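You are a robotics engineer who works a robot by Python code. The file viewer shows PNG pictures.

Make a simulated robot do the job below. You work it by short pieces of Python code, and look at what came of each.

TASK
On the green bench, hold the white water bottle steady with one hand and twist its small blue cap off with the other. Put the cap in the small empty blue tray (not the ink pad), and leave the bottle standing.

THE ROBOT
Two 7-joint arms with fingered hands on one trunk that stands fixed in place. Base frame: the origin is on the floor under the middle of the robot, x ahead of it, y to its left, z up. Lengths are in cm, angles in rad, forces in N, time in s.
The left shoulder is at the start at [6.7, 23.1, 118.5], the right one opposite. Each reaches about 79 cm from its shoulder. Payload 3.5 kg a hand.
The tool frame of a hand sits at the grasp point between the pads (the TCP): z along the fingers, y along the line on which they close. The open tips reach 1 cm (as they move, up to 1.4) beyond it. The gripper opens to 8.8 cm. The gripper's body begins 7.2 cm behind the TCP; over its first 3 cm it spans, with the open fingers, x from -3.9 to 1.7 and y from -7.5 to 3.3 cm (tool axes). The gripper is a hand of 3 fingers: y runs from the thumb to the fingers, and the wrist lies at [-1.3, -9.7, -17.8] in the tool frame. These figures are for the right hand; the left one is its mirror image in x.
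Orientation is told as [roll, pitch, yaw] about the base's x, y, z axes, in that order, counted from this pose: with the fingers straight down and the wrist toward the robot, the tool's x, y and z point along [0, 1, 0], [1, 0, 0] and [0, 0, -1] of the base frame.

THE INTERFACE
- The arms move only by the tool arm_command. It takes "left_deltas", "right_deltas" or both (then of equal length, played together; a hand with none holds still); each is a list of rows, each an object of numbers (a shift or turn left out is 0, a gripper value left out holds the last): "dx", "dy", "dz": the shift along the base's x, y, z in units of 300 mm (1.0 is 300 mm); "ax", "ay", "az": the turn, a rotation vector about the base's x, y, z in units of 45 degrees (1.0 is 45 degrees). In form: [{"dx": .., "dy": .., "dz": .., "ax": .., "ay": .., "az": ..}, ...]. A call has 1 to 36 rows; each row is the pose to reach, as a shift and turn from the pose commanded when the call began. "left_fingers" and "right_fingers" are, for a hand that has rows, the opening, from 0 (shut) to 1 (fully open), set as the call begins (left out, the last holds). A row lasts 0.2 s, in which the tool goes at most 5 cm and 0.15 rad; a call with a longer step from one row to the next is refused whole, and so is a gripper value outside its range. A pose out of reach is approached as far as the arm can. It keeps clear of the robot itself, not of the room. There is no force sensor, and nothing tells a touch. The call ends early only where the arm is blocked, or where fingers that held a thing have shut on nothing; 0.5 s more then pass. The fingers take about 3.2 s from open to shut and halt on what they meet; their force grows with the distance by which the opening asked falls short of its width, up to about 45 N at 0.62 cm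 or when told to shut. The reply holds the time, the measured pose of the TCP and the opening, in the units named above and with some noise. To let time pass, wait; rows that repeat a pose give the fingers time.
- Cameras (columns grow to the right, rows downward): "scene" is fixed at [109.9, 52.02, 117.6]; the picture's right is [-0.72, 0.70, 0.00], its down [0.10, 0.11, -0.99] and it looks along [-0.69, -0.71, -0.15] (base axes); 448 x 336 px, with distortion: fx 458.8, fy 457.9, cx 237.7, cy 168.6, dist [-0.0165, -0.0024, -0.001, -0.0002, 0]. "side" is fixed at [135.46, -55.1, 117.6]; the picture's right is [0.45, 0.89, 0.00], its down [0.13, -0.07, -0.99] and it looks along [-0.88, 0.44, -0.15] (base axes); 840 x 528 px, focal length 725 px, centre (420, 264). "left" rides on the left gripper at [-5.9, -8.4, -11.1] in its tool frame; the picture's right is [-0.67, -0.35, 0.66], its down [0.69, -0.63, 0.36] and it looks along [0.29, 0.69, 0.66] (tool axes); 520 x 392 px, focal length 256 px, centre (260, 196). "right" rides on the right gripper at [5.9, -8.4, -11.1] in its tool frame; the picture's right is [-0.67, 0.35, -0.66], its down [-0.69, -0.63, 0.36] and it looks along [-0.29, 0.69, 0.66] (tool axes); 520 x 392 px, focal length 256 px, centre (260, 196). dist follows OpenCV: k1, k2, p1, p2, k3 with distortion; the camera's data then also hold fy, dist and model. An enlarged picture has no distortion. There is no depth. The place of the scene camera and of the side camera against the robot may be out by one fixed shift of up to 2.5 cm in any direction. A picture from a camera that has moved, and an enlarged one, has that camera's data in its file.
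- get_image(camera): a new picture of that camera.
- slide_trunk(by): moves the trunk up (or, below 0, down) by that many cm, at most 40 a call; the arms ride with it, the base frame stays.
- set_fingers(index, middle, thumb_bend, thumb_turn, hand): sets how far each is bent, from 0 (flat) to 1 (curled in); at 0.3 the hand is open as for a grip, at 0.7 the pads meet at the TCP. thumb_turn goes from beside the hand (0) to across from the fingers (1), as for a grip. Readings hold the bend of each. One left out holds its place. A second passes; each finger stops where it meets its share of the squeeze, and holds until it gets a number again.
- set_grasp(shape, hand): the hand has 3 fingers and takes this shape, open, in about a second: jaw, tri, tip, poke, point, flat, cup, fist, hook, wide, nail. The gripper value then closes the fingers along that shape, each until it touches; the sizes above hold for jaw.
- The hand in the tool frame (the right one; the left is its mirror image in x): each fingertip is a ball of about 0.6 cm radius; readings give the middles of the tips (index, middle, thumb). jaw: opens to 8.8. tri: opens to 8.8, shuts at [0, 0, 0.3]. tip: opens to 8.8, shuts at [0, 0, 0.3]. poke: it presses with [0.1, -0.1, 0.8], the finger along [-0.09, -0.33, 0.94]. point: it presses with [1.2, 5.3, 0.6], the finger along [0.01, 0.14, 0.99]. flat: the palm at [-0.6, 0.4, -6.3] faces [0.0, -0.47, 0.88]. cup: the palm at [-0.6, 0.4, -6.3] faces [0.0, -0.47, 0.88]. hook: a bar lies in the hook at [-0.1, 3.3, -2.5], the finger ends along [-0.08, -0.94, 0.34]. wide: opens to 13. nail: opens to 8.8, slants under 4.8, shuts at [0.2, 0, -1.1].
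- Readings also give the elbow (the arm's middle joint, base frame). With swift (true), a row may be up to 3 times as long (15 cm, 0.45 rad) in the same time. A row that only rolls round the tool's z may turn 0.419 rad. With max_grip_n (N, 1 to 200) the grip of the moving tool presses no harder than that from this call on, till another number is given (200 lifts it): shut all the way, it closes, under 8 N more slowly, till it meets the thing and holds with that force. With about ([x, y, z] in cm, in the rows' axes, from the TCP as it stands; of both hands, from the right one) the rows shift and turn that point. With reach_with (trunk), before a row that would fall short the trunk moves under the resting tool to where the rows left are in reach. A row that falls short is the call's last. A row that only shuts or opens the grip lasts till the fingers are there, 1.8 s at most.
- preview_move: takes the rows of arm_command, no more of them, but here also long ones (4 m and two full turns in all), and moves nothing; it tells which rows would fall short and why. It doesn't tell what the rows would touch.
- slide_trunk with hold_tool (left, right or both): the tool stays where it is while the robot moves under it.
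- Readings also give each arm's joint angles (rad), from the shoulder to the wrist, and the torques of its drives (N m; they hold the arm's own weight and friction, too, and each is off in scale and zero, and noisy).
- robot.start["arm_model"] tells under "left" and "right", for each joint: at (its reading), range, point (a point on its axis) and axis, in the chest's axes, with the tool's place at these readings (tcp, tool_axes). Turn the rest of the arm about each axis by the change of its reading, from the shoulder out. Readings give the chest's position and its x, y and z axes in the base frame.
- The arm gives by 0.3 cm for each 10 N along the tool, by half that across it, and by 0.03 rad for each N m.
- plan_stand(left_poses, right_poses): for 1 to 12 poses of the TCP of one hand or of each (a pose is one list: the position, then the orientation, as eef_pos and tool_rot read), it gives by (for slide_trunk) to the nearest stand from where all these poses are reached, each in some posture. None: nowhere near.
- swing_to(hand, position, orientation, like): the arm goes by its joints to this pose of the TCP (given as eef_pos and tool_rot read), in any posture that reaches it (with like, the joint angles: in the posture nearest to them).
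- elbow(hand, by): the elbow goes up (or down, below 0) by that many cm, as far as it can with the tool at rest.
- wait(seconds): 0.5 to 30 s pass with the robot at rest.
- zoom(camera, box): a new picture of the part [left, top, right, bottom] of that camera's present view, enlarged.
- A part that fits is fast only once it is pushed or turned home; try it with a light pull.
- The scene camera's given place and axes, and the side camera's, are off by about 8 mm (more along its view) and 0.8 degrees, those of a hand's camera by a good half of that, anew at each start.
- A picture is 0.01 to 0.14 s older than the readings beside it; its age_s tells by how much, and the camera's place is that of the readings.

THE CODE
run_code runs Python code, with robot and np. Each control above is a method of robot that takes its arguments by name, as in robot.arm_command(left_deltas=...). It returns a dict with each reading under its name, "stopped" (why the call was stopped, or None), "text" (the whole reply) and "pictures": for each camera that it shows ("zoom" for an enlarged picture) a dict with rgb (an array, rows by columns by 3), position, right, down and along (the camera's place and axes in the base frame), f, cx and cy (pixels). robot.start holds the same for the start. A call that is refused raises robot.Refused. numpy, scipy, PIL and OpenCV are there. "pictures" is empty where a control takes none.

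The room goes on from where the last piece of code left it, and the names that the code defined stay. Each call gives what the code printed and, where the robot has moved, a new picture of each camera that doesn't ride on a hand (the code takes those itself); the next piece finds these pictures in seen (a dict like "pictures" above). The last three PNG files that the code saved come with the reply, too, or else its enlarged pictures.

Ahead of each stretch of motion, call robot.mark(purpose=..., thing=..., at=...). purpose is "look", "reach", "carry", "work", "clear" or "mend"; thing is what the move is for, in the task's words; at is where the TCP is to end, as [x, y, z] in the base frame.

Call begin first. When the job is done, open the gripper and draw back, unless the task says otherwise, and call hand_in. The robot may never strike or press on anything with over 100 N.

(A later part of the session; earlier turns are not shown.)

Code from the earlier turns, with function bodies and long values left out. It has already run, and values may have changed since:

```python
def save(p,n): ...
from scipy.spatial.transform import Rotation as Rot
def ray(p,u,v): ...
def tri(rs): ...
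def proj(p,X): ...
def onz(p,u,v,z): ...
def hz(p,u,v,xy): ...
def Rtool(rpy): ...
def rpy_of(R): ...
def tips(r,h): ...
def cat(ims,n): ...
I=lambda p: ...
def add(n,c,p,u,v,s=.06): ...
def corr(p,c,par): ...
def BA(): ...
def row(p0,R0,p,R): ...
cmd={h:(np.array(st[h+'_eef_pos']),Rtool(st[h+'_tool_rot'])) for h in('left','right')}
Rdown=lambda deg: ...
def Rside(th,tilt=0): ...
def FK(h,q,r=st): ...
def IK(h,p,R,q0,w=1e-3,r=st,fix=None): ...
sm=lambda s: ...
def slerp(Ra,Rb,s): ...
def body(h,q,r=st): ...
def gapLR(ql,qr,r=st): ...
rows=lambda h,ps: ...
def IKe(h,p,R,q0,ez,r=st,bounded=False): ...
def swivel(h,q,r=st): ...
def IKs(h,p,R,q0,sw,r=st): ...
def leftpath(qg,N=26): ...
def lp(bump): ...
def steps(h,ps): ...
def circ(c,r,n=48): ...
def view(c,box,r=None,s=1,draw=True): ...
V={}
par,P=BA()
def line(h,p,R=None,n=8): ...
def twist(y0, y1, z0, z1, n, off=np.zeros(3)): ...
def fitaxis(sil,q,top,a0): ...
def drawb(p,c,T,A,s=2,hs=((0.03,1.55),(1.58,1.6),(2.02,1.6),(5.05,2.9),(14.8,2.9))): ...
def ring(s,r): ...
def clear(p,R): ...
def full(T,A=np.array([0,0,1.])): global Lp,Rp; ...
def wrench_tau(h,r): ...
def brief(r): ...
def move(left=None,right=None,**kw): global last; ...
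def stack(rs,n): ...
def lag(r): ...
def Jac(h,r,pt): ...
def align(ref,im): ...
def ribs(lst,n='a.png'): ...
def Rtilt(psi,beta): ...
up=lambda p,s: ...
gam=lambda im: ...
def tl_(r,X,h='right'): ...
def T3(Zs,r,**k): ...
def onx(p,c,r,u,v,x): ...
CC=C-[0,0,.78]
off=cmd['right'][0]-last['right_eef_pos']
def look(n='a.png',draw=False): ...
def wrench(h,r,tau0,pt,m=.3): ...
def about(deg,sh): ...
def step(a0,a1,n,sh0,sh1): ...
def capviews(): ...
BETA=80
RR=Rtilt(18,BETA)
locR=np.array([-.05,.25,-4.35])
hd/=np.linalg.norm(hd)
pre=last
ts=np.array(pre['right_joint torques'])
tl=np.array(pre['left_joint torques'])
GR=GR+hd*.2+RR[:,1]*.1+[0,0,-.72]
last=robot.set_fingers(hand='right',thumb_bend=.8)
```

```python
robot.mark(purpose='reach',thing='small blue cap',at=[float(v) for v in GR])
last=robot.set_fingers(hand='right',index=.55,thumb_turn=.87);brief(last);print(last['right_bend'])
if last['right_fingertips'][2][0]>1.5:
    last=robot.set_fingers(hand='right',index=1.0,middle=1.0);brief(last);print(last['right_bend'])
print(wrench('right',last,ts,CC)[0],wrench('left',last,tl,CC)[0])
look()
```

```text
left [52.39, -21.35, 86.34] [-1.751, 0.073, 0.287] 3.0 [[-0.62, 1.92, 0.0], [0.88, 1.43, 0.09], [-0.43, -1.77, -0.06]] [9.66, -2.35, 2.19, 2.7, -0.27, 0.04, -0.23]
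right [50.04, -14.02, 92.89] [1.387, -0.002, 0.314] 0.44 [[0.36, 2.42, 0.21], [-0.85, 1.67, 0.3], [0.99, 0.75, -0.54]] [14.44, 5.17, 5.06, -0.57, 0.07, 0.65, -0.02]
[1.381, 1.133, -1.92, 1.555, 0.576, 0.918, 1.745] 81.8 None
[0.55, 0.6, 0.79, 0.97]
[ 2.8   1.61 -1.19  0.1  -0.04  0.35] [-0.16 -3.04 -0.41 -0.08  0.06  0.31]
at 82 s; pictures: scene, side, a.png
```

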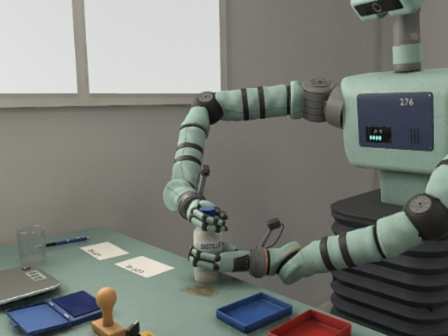

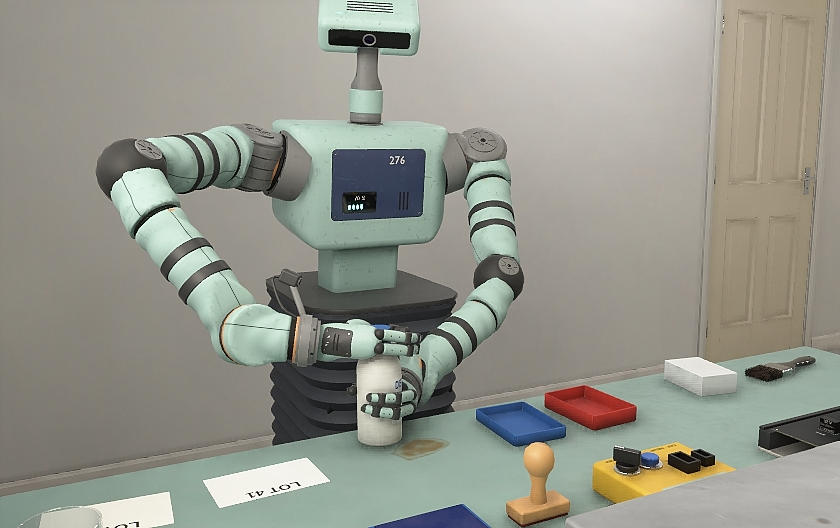

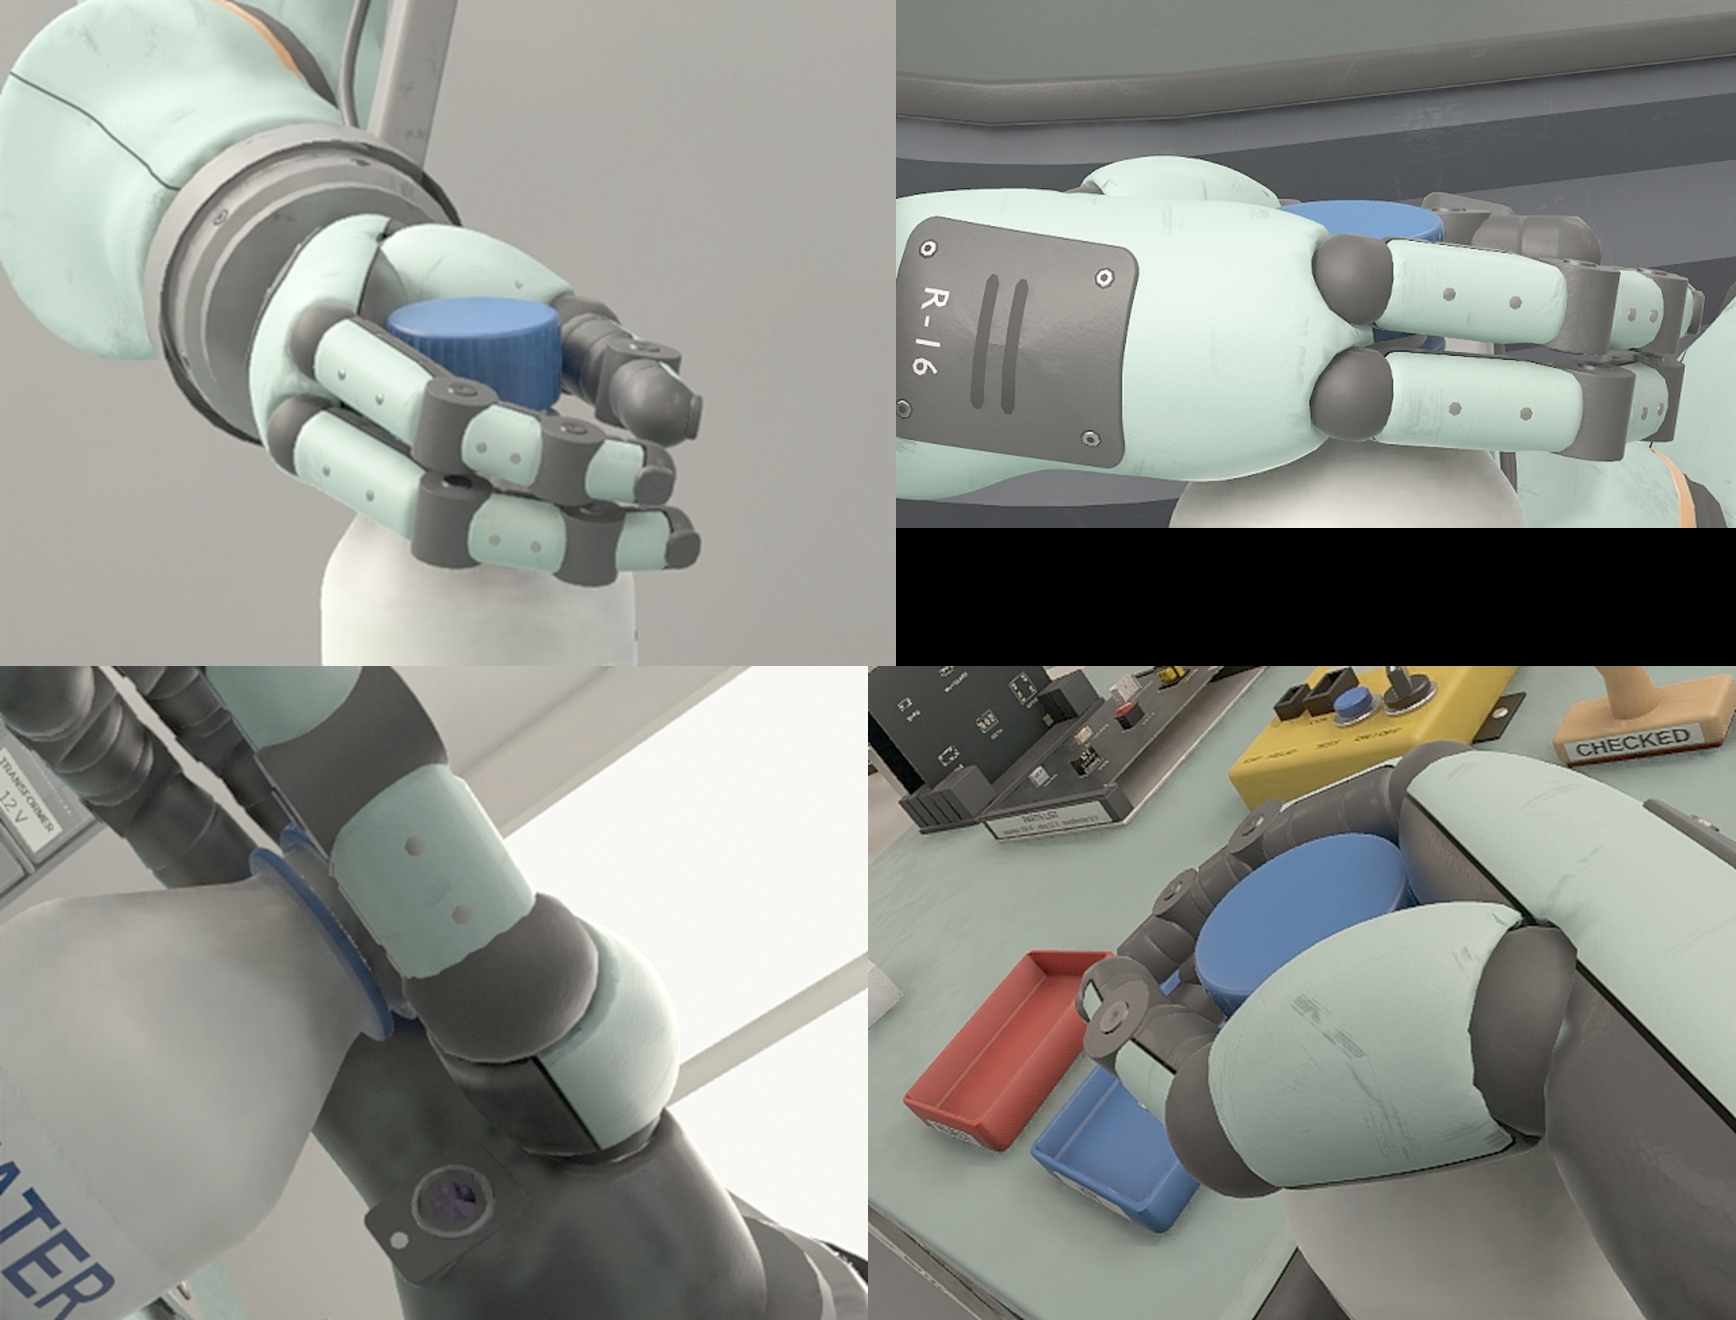

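```python
last=robot.set_fingers(hand='right',thumb_turn=.78,index=.6);print(last['right_bend'],last['right_fingertips'])
last=robot.set_fingers(hand='right',index=1.0,middle=1.0);brief(last);print(last['right_bend'])
print(wrench('right',last,ts,CC)[0],wrench('left',last,tl,CC)[0])
look()
```

```text
[0.6, 0.6, 0.77, 1.0] [[0.52, 1.65, 0.33], [-0.85, 1.67, 0.3], [0.37, 1.01, -0.69]]
left [52.42, -21.41, 86.46] [-1.75, 0.063, 0.286] 3.06 [[-0.49, 1.8, -0.01], [0.88, 1.42, -0.05], [-0.3, -1.83, -0.15]] [8.16, -1.84, 1.62, 1.91, 0.21, 0.55, -0.06]
right [50.06, -13.97, 92.92] [1.394, -0.004, 0.313] 0.0 [[0.69, 0.16, -0.16], [-0.8, -1.53, -3.24], [0.11, 0.64, -0.37]] [13.14, 5.6, 3.83, -0.08, -0.15, 0.36, -0.06]
[1.379, 1.129, -1.918, 1.55, 0.572, 0.927, 1.744] 84.4 None
[0.73, 0.91, 0.78, 1.0]
[-0.38  0.86 -2.68  0.   -0.05  0.02] [ 0.35 -2.91 -3.67 -0.19  0.17  0.24]
at 84 s; pictures: scene, side, a.png
```

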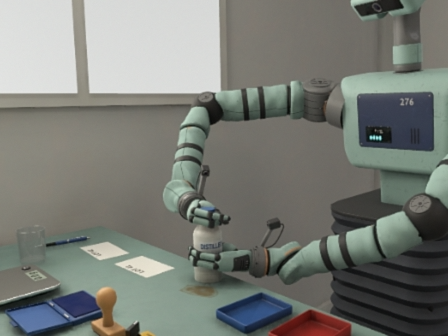

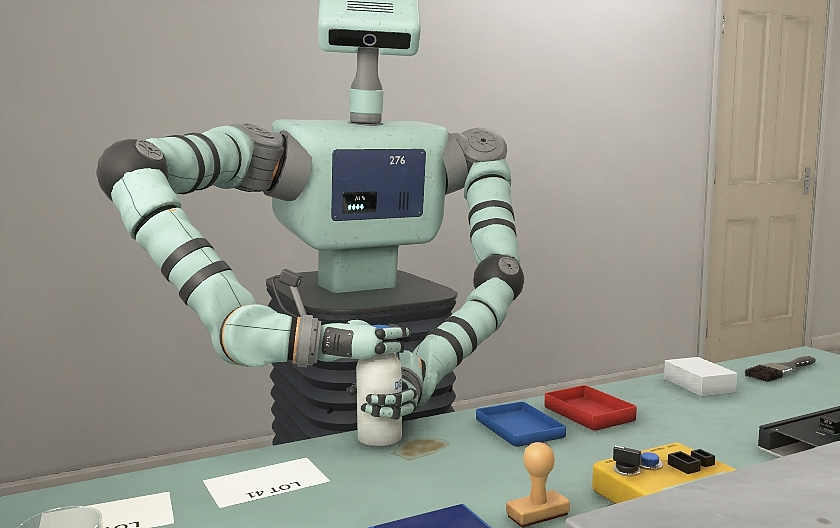

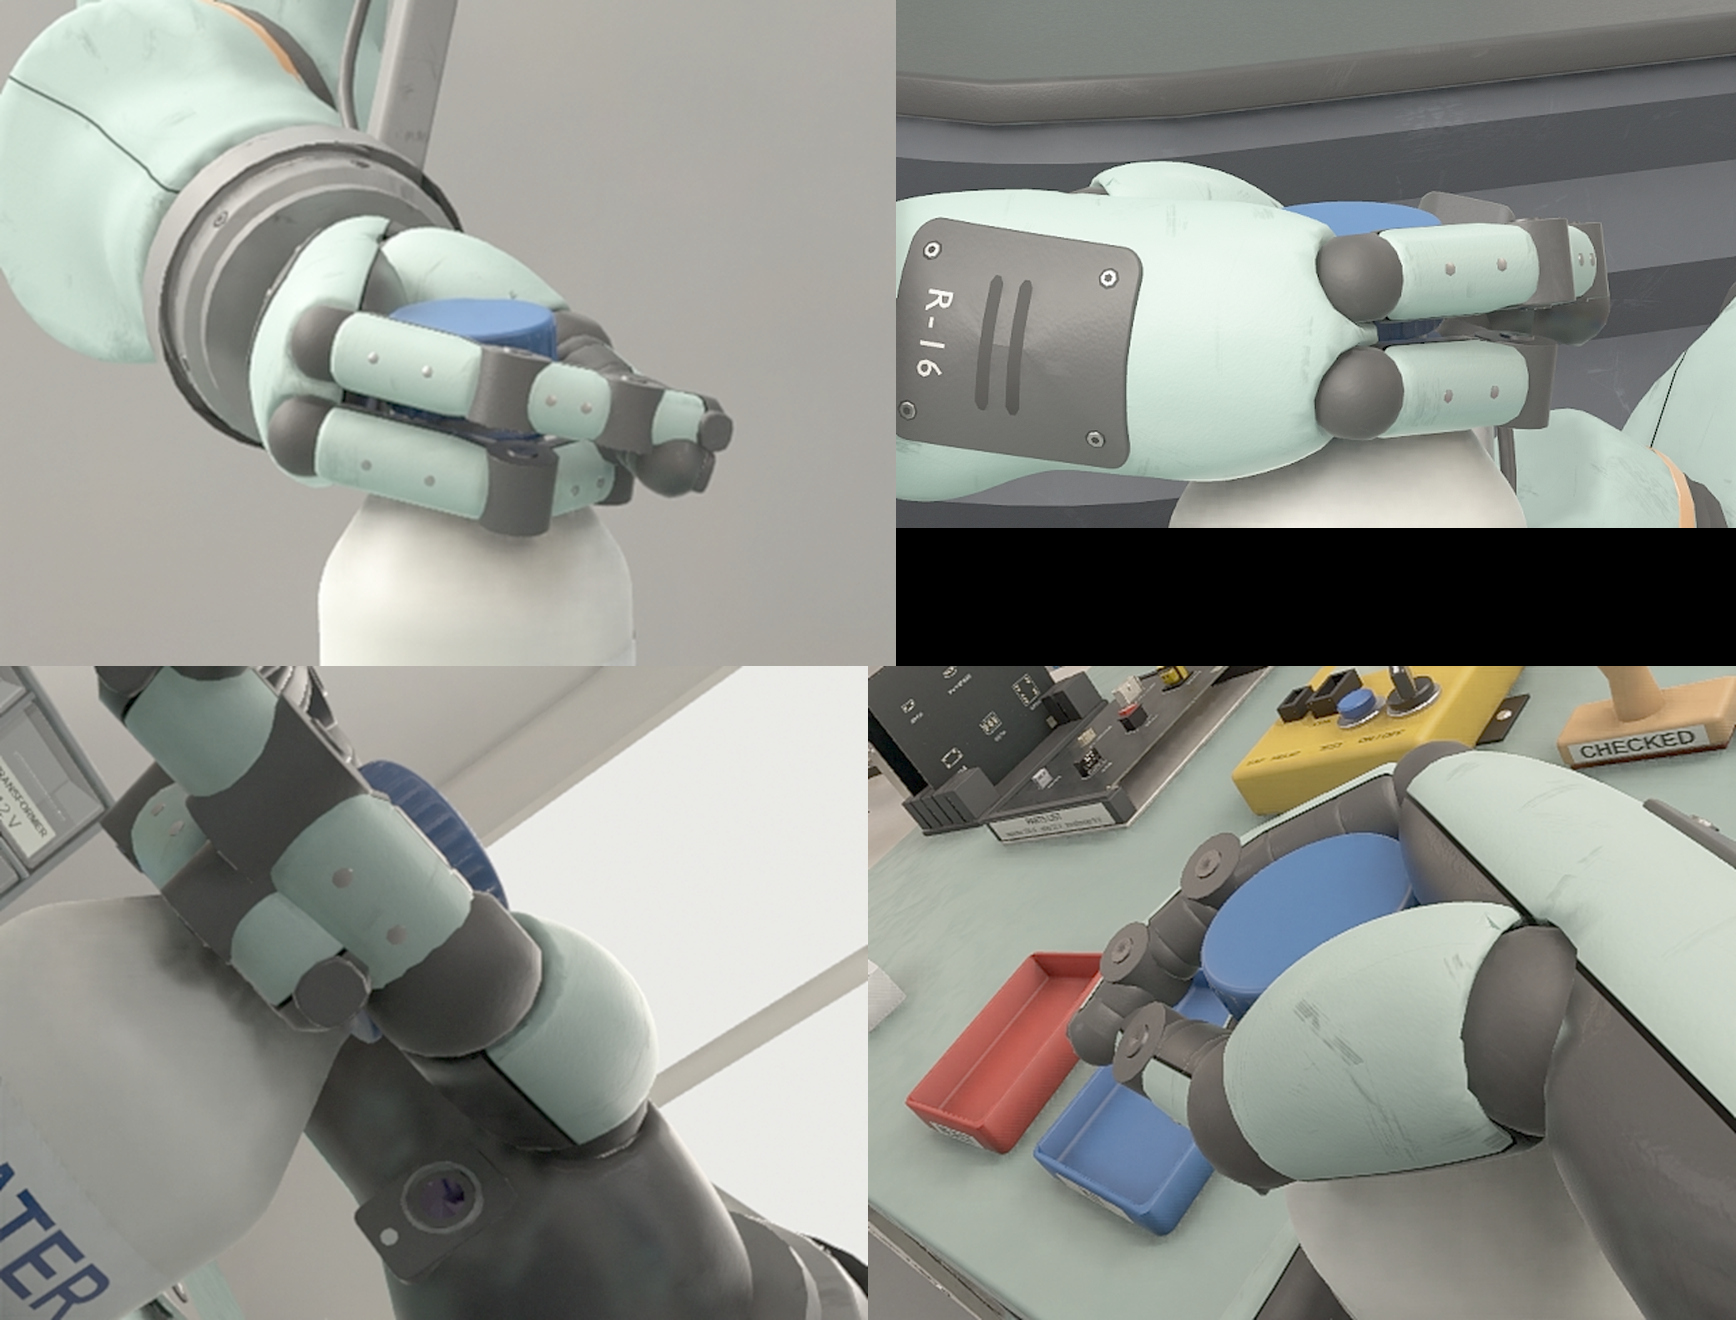

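```python
Cn,res=tri([ray(corr(V['scene'],'scene',par),469/2,319/2),ray(corr(V['side'],'side',par),1337-896,226)]);print(Cn,res,tl_(last,Cn-[0,0,.78]))
S0p,S0R=cmd['right'];AX=np.r_[Cn[:2],94.3]+(S0p-last['right_eef_pos'])*[1,1,0];z3=np.zeros(3)
cvs=[capviews()]
robot.mark(purpose='work',thing='small blue cap',at=[float(v) for v in about(20,z3)[0]])
step(0,10,4,z3,z3);step(10,20,4,z3,z3)
stack(cvs,'c.png')
```

```text
[ 51.61 -18.51  95.05] [array([-0.  , -0.  ,  0.01]), array([ 0.  ,  0.  , -0.01])] [ 0.48  0.08 -4.96]
left [52.39, -21.45, 86.42] [-1.749, 0.075, 0.295] 3.01 [[-0.64, 1.89, 0.06], [0.87, 1.36, 0.09], [-0.3, -1.83, -0.15]] [8.75, -0.62, 1.84, 1.79, -0.07, 0.26, -0.23]
right [49.15, -14.42, 93.14] [1.401, 0.002, 0.48] 0.0 [[0.82, 0.23, -0.18], [-0.82, -1.24, -3.78], [0.26, 0.71, -0.35]] [13.02, 6.17, 2.48, -2.18, -0.43, -0.68, -0.58]
[1.421, 1.066, -1.981, 1.419, 0.358, 1.136, 1.824] 85.7 None
ang 10 yawlag 0.009 [ 4.47 -1.45 -7.47 -0.05 -0.61  0.32] [ 0.49 -1.48 -2.75  0.05 -0.05  0.07] [0.73, 0.92, 0.77, 0.98]
left [52.46, -21.43, 86.42] [-1.749, 0.077, 0.296] 2.98 [[-0.68, 1.97, 0.12], [0.87, 1.36, 0.09], [-0.3, -1.83, -0.15]] [9.04, -2.34, 1.07, 1.98, -0.36, 0.38, -0.26]
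right [48.48, -14.77, 92.91] [1.398, 0.002, 0.652] 0.0 [[0.81, 0.33, -0.16], [-0.79, -1.08, -3.65], [0.26, 0.71, -0.35]] [13.56, 6.33, 2.14, -2.81, -0.43, -1.32, -0.52]
[1.44, 0.984, -2.012, 1.26, 0.155, 1.368, 1.847] 86.8 None
ang 20 yawlag 0.011 [  8.66  -0.98 -10.02  -0.11  -0.62   0.37] [-0.93 -2.27 -2.94 -0.07 -0.05 -0.11] [0.73, 0.92, 0.77, 0.98]
at 87 s; pictures: scene, side, c.png
```

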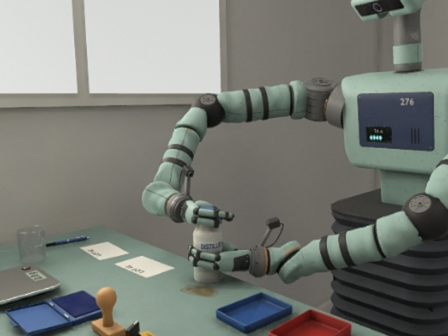

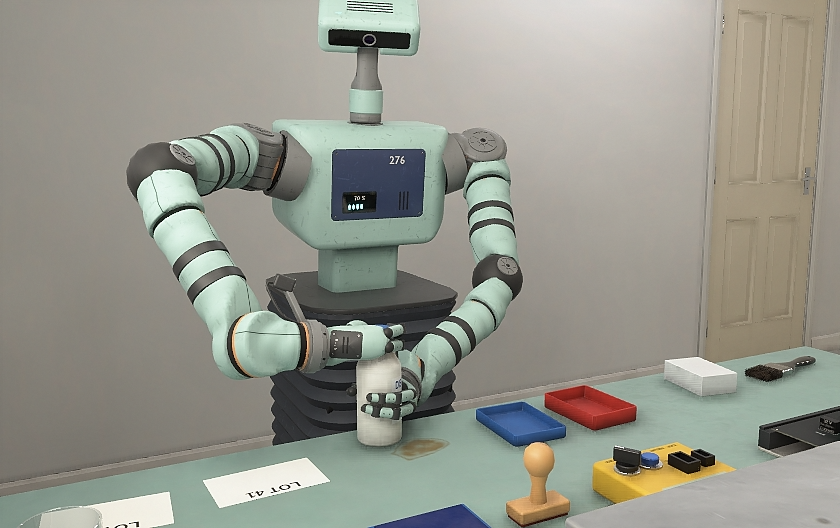

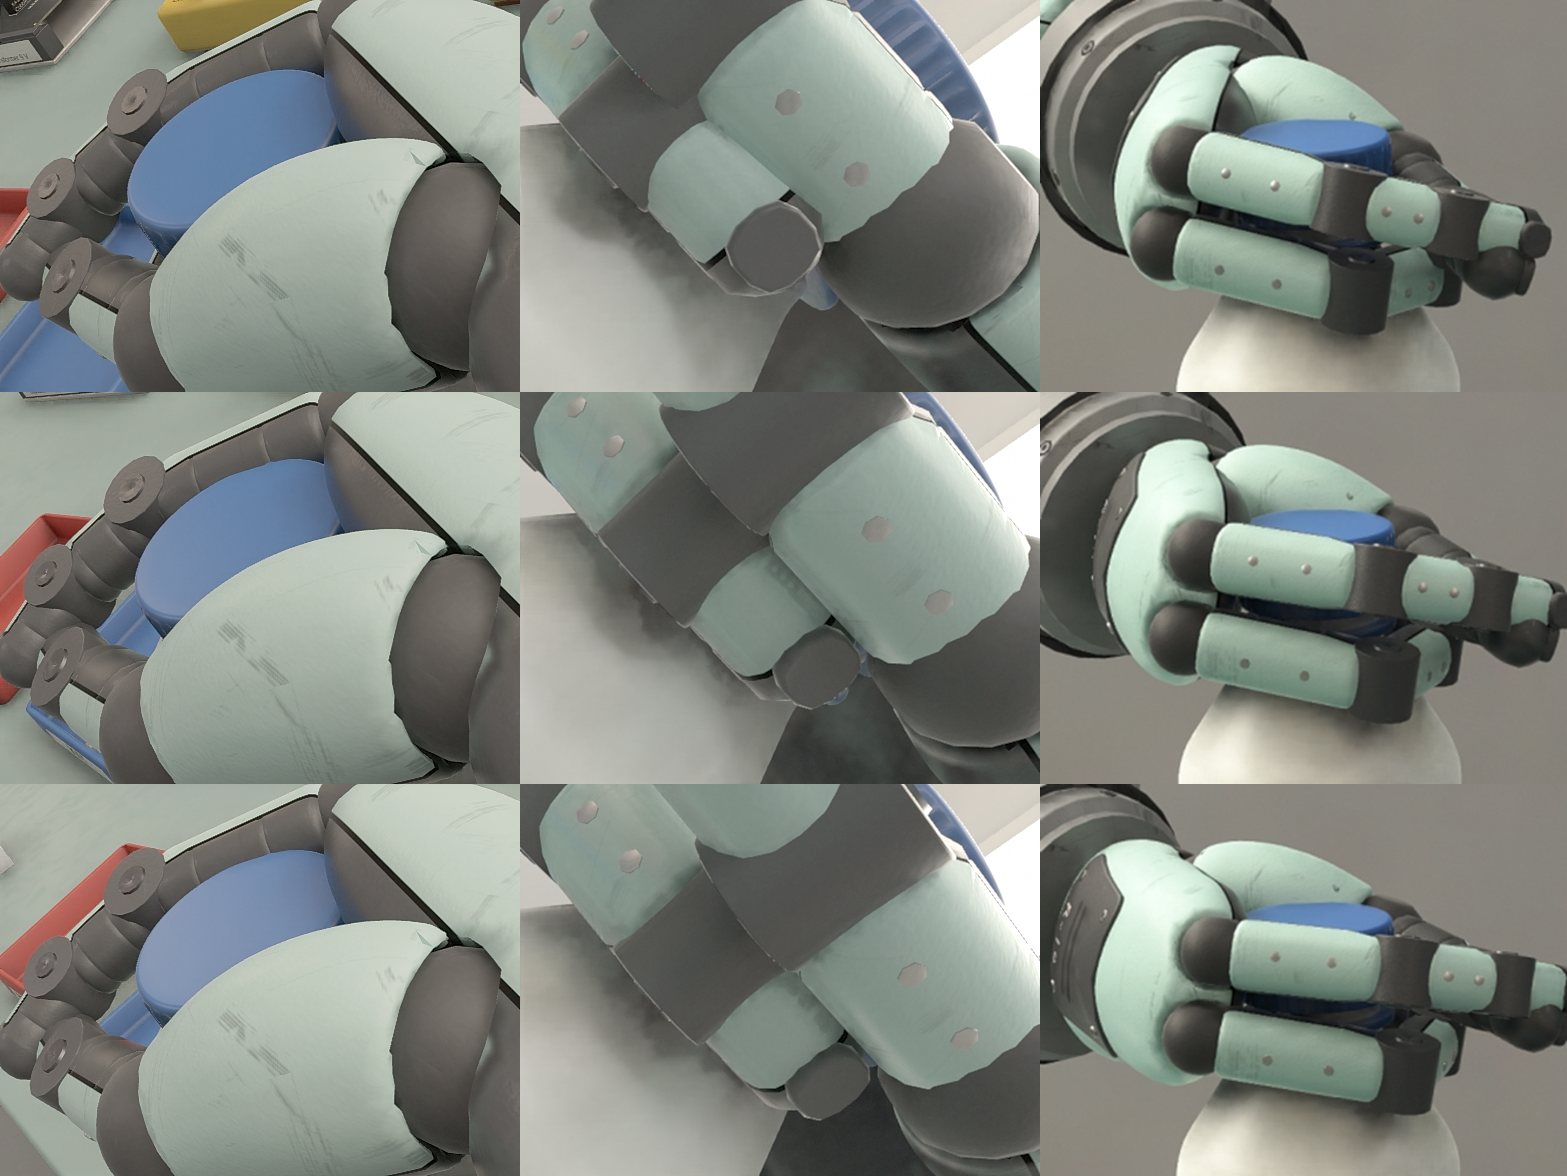

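```python
robot.mark(purpose='reach',thing='small blue cap',at=[float(v) for v in cmd['right'][0]])
last=robot.set_fingers(hand='right',index=1.0,middle=1.0,thumb_bend=.88,thumb_turn=1.0);brief(last);print(last['right_bend'])
print(wrench('right',last,ts,CC)[0],wrench('left',last,tl,CC)[0])
look()
```

```text
left [52.44, -21.43, 86.46] [-1.752, 0.068, 0.293] 3.01 [[-0.63, 1.99, 0.19], [0.88, 1.42, 0.0], [-0.3, -1.83, -0.15]] [8.88, -2.6, 0.79, 2.26, -0.39, 0.4, -0.12]
right [48.5, -14.79, 93.0] [1.399, 0.009, 0.651] 0.0 [[0.38, -0.14, -0.46], [-0.92, -1.1, -3.67], [-0.12, 0.88, -0.63]] [12.04, 6.23, 1.14, -3.21, -0.63, -2.54, -1.0]
[1.445, 0.986, -2.016, 1.264, 0.155, 1.368, 1.855] 87.6 None
[0.75, 0.92, 0.78, 1.0]
[  9.11   0.37 -15.14  -0.17  -1.2   -0.29] [-2.07 -1.27 -2.94 -0.15  0.02 -0.26]
at 88 s; pictures: scene, side, a.png
```

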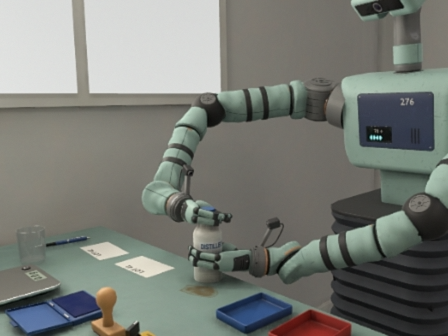

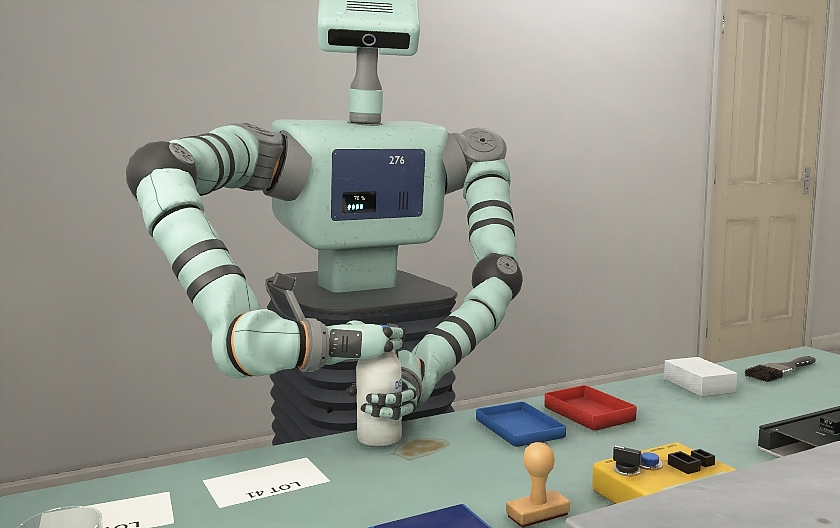

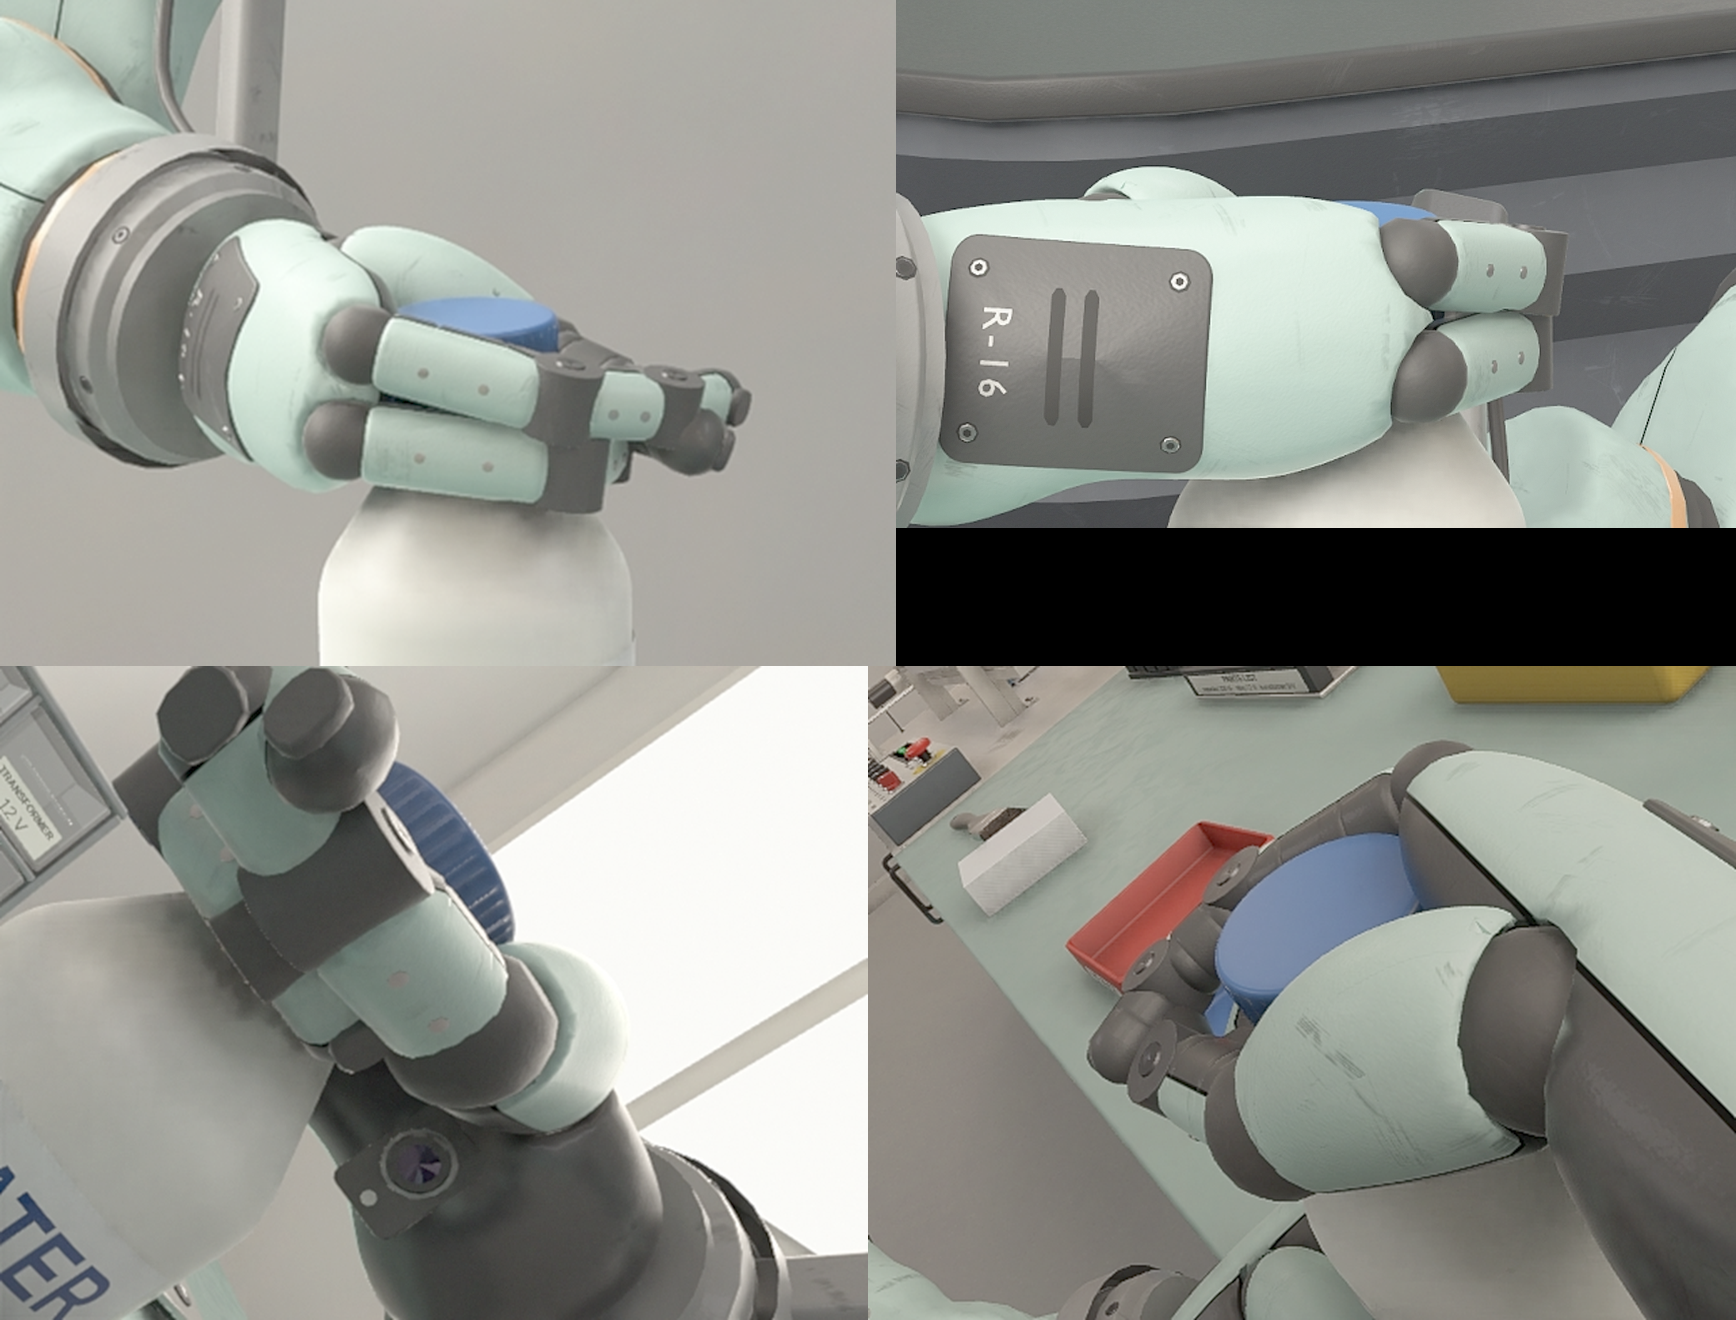

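```python
def capviews():
    return [gam(view('right',[280,190,320,230],s=1,draw=False)[1]),gam(view('left',[355,75,415,140],s=1,draw=False)[1]),gam(view('scene',[196,203,222,222],s=1,draw=False)[1]).resize((527,392))]
cvs=[capviews()]
robot.mark(purpose='work',thing='small blue cap',at=[float(v) for v in about(30,z3)[0]])
up_=np.array([0,0,.15]);step(20,25,2,z3,up_);step(25,30,2,up_,up_)
stack(cvs,'c.png')
```

```text
left [52.45, -21.43, 86.46] [-1.752, 0.068, 0.298] 3.01 [[-0.63, 1.99, 0.19], [0.88, 1.42, 0.0], [-0.3, -1.83, -0.15]] [7.74, -2.11, 1.03, 2.0, -0.11, 0.59, -0.09]
right [48.2, -15.09, 93.08] [1.401, 0.007, 0.731] 0.0 [[0.43, -0.17, -0.64], [-0.96, -1.08, -3.61], [-0.12, 0.78, -0.48]] [13.31, 5.7, 2.76, -2.65, -0.48, -1.18, -0.91]
[1.447, 0.949, -2.023, 1.189, 0.063, 1.485, 1.843] 88.4 None
ang 25 yawlag 0.019 [ 7.61 -0.8  -9.29  0.16 -0.97  0.43] [-1.43 -1.6  -4.2  -0.16  0.09 -0.13] [0.76, 0.92, 0.8, 1.0]
left [52.47, -21.45, 86.46] [-1.749, 0.069, 0.298] 3.01 [[-0.63, 1.99, 0.19], [0.88, 1.42, 0.0], [-0.3, -1.83, -0.15]] [8.12, -1.75, 0.96, 1.9, -0.05, 0.7, -0.07]
right [47.84, -15.46, 93.21] [1.406, 0.014, 0.819] 0.0 [[0.39, -0.3, -0.59], [-0.96, -1.08, -3.61], [-0.12, 0.78, -0.48]] [15.47, 6.01, 3.3, -3.13, -0.27, -0.53, -0.8]
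[1.449, 0.902, -2.03, 1.101, -0.037, 1.62, 1.827] 89.2 None
ang 30 yawlag 0.019 [10.18 -2.63 -5.96  0.26 -0.77  1.15] [-0.57 -1.74 -4.29 -0.13  0.08 -0.26] [0.76, 0.92, 0.8, 1.0]
at 89 s; pictures: scene, side, c.png
```

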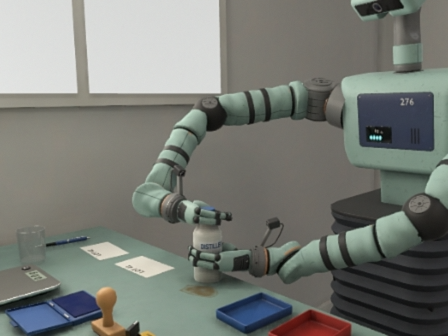

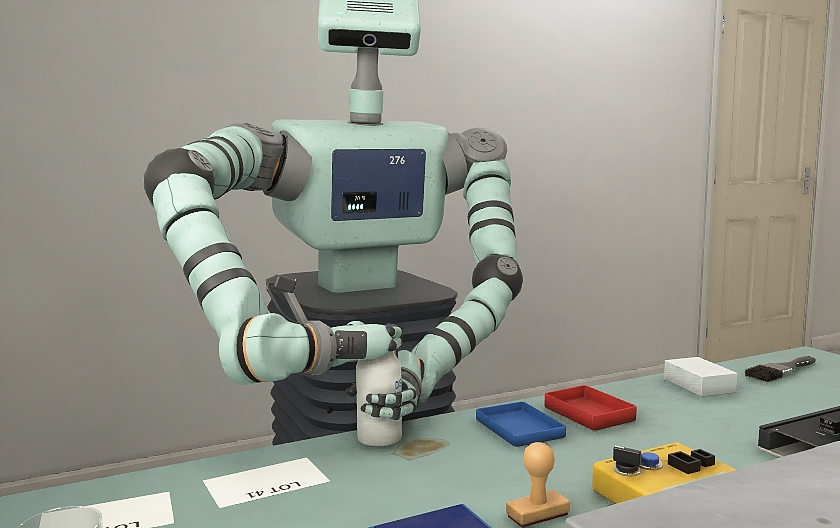

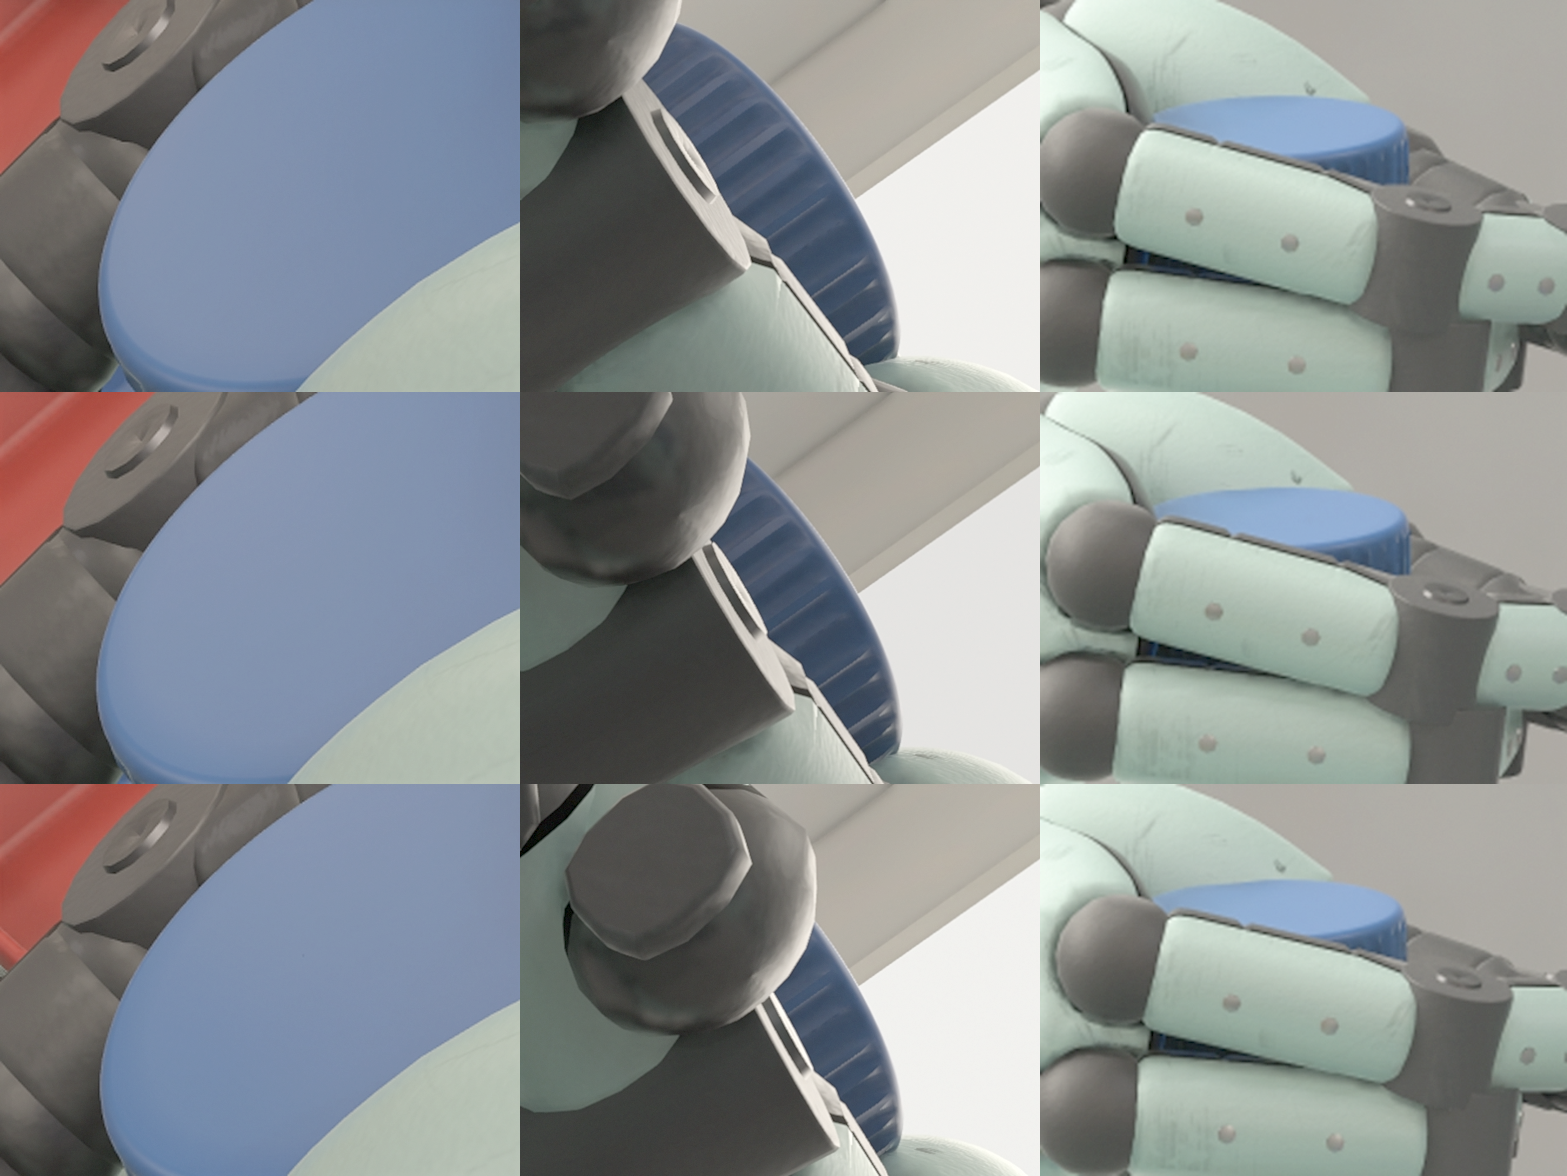

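```python
def Rweb(psi,g=29):return Rdown(psi)@Rot.from_rotvec([np.radians(g),0,0]).as_matrix()
C=np.array([51.62,-18.58,95.1]);locW=np.array([.1,-.08,-5.12]);PSI=-35
RW=Rweb(PSI);print(RW)
p0,R0_=cmd['right'];w0=p0+R0_@locW;print(w0)
N=24;ps=[]
for i in range(1,N+1):
    t=i/N;R=slerp(R0_,RW,sm((t-.12)/.8))
    w=w0+(C+[0,0,1.6]-w0)*sm(t)+np.array([0,0,3.2])*sm(t/.3)*(1-sm((t-.6)/.4))
    ps.append((w-R@locW,R))
def brad(z):return np.interp(z,[80,90,92.5,93,95.1],[2.9,2.9,1.45,1.62,1.62])
def bclear(X,r):
    rho=np.hypot(*(X[:,:2]-C[:2]).T);zs=np.linspace(80,95.1,150)
    d=np.hypot(np.maximum(rho[:,None]-brad(zs)[None],0),X[:,2:3]-zs[None]).min(1);return (d-r).min()
def seg(*P):return np.vstack([np.linspace(a,b,6) for a,b in zip(P,P[1:])])
handpts=np.vstack([seg([.83,2.6,-6.6],[1.2,8.2,-2.0]),seg([-.88,2.85,-6.6],[-1.2,8.9,-1.6]),seg([.2,-2,-8.2],[.1,-3,-4.3],[0,-2.9,-1.5],[0,-2.2,.25]),seg([-1.8,-2,-8.3],[-1.3,2,-6.3]),seg([1.2,-2,-8.3],[1.2,2,-6.3])])
print(steps('right',ps),[round(bclear(p+handpts@R.T,.62),1) for p,R in ps])
print(ps[-1][0]+np.array([[1.2,8.2,-2.0],[-1.2,8.9,-1.6]])@RW.T)
tw=[(C-[0,0,2]-Rweb(y)@locW,Rweb(y)) for y in range(-35,100,15)]
print(robot.preview_move(right_deltas=rows('right',ps+tw))['text'])
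q=np.array(last['right_joint angles'])
for p,R in ps[::2]+tw:
    q,e=IK('right',p,R,q,w=.02,r=last);print(q,round(e,3),FK('right',q,last)[2][[3,5]].ravel())
```

```text
[[ 0.57  0.72 -0.4 ]
 [ 0.82 -0.5   0.28]
 [ 0.   -0.48 -0.87]]
[ 51.69 -18.9   93.87]
(np.float64(0.7122817977099599), 0.13225112351936136) [np.float64(-0.2), np.float64(0.1), np.float64(0.1), np.float64(0.1), np.float64(0.2), np.float64(0.6), np.float64(0.9), np.float64(1.0), np.float64(1.1), np.float64(1.3), np.float64(1.5), np.float64(1.6), np.float64(1.7), np.float64(1.8), np.float64(1.8), np.float64(1.9), np.float64(2.0), np.float64(2.0), np.float64(2.0), np.float64(1.8), np.float64(1.6), np.float64(1.5), np.float64(1.4), np.float64(1.3)]
[[ 56.94 -20.97  89.96]
 [ 55.91 -23.17  89.27]]
right hand would fall short: row 15, 16, 17, 18, 19, 20, 21, 22, 23, 24, 25, 26, 27, 28, 29 (row 15: joint 3, 7 at its end (1 is at the shoulder); short by 0.3 cm and 0.157 rad; another posture of the arm reaches the last pose; with reach_with the robot looks for a place from which the rows are in reach)
right fingertips at the last pose, as now bent (base frame): [[51.0, -20.8, 89.4], [52.5, -20.2, 92.4], [51.6, -20.0, 88.8]]
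[ 1.44  0.88 -2.02  1.05 -0.07  1.67  1.8 ] 0.0 [ 32.95 -38.56 113.27  54.7  -34.53  94.92]
[ 1.46  0.9  -2.03  1.08 -0.06  1.65  1.82] 0.0 [ 32.84 -38.93 114.2   54.7  -34.52  96.06]
[ 1.52  0.95 -2.05  1.17 -0.02  1.55  1.89] 0.0 [ 32.49 -39.74 116.3   54.26 -34.52  98.28]
[ 1.62  1.01 -2.12  1.3   0.03  1.35  2.03] 0.0 [ 31.86 -40.59 119.3   53.21 -34.32 101.11]
[ 1.76  1.06 -2.23  1.44  0.08  1.1   2.23] 0.0 [ 31.2  -40.8  122.73  51.81 -33.53 104.07]
[ 1.94  1.05 -2.39  1.57  0.12  0.84  2.47] 0.0 [ 30.79 -39.62 126.88  50.4  -31.82 107.37]
[ 2.13  0.98 -2.55  1.68  0.09  0.62  2.78] 0.0 [ 30.66 -36.83 130.97  49.29 -29.19 110.46]
[ 2.15  0.97 -2.55  1.69 -0.04  0.55  2.98] 0.169 [ 30.57 -36.52 131.46  49.1  -28.47 111.02]
[ 2.13  0.99 -2.55  1.71 -0.01  0.48  2.98] 0.385 [ 30.56 -36.94 131.04  48.59 -28.87 110.16]
[ 2.04  0.99 -2.15  1.75  2.13 -0.98  1.77] 0.003 [ 31.42 -36.79 129.52  48.68 -20.14 113.69]
[ 2.06  0.92 -2.2   1.72  2.14 -1.03  1.87] 0.0 [ 32.23 -34.87 129.86  48.95 -18.63 113.04]
[ 2.05  0.9  -2.21  1.72  2.13 -1.03  1.89] 0.0 [ 32.49 -34.5  129.67  48.99 -18.39 112.51]
[ 1.98  0.86 -2.22  1.69  2.05 -0.96  1.91] 0.0 [ 33.62 -33.9  127.52  48.99 -18.39 108.83]
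[ 1.94  0.9  -2.17  1.69  2.01 -0.96  1.64] 0.0 [ 33.34 -35.16 126.76  49.03 -19.08 108.83]
[ 1.9   0.93 -2.11  1.69  2.   -0.97  1.36] 0.0 [ 33.09 -36.28 125.89  49.24 -19.73 108.83]
[ 1.85  0.96 -2.04  1.67  2.   -0.98  1.07] 0.0 [ 32.89 -37.22 124.95  49.63 -20.31 108.83]
[ 1.8   0.98 -1.98  1.65  2.02 -1.01  0.78] 0.0 [ 32.75 -37.94 123.95  50.14 -20.76 108.83]
[ 1.76  0.98 -1.91  1.62  2.05 -1.05  0.48] 0.0 [ 32.7  -38.43 122.93  50.76 -21.07 108.83]
[ 1.71  0.98 -1.85  1.59  2.09 -1.09  0.19] 0.0 [ 32.75 -38.68 121.92  51.44 -21.21 108.83]
[ 1.67  0.98 -1.78  1.55  2.13 -1.15 -0.09] 0.0 [ 32.87 -38.72 120.97  52.13 -21.17 108.83]
[ 1.64  0.96 -1.73  1.52  2.17 -1.22 -0.35] 0.0 [ 33.07 -38.57 120.09  52.78 -20.95 108.83]
at 89 s; pictures: scene, side
```

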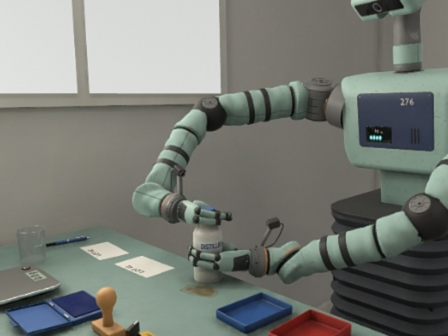

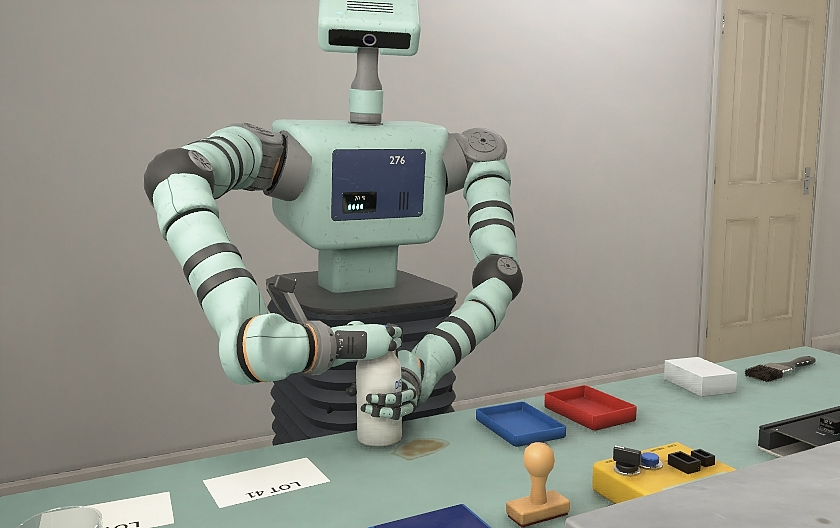

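```python
def Rgen(psi,b,g):return Rtilt(psi,b)@Rot.from_rotvec([np.radians(g),0,0]).as_matrix()
def mk(N,a,b0,g0):
    ps=[]
    for i in range(1,N+1):
        t=i/N;R=Rgen(48-48*sm((t-.04)/a)+PSI*sm((t-.5)/.5),80*(1-sm((t-b0)/(.9-b0))),29*sm((t-g0)/(.95-g0)))
        w=w0+(C+[0,0,1.5]-w0)*sm(t)+np.array([0,0,3.2])*sm(t/.3)*(1-sm((t-.7)/.3))
        ps.append((w-R@locW,R))
    return ps
cand={}
for k in((.45,.2,.5),(.4,.25,.6),(.5,.1,.5),(.6,.1,.4)):
    ps=mk(26,*k);cand[k]=ps
    q=np.array(last['right_joint angles']);dq=0;em=0
    for p,R in ps:
        qn,e=IK('right',p,R,q,w=.02,r=last);dq=max(dq,np.abs(qn-q).max());q=qn;em=max(em,e)
    print(k,steps('right',ps),round(min(bclear(p+handpts@R.T,.62) for p,R in ps[4:]),1),round(dq,2),round(em,3),q,robot.preview_move(right_deltas=rows('right',ps+tw))['text'].split('\n')[0])
```

```text
(0.45, 0.2, 0.5) (np.float64(0.8231869261271372), 0.12368988938119128) 0.2 0.27 0.001 [ 1.72  1.02 -1.72  1.73  1.98 -1.41  2.07] every row is in reach
(0.4, 0.25, 0.6) (np.float64(0.8749799659114221), 0.1322927380452923) 0.2 2.17 0.236 [ 2.07  0.89 -2.23  1.72  2.14 -1.    1.87] every row is in reach
(0.5, 0.1, 0.5) (np.float64(0.6674880026888659), 0.12506775794526132) 0.2 0.23 0.0 [ 1.96  0.95 -2.07  1.72  2.07 -1.14  1.95] every row is in reach
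(0.6, 0.1, 0.4) (np.float64(0.6346416533082513), 0.12067565971974711) 0.2 0.44 0.002 [ 2.2   0.77 -2.45  1.71  2.3  -0.81  1.72] every row is in reach
at 89 s; pictures: scene, side
```

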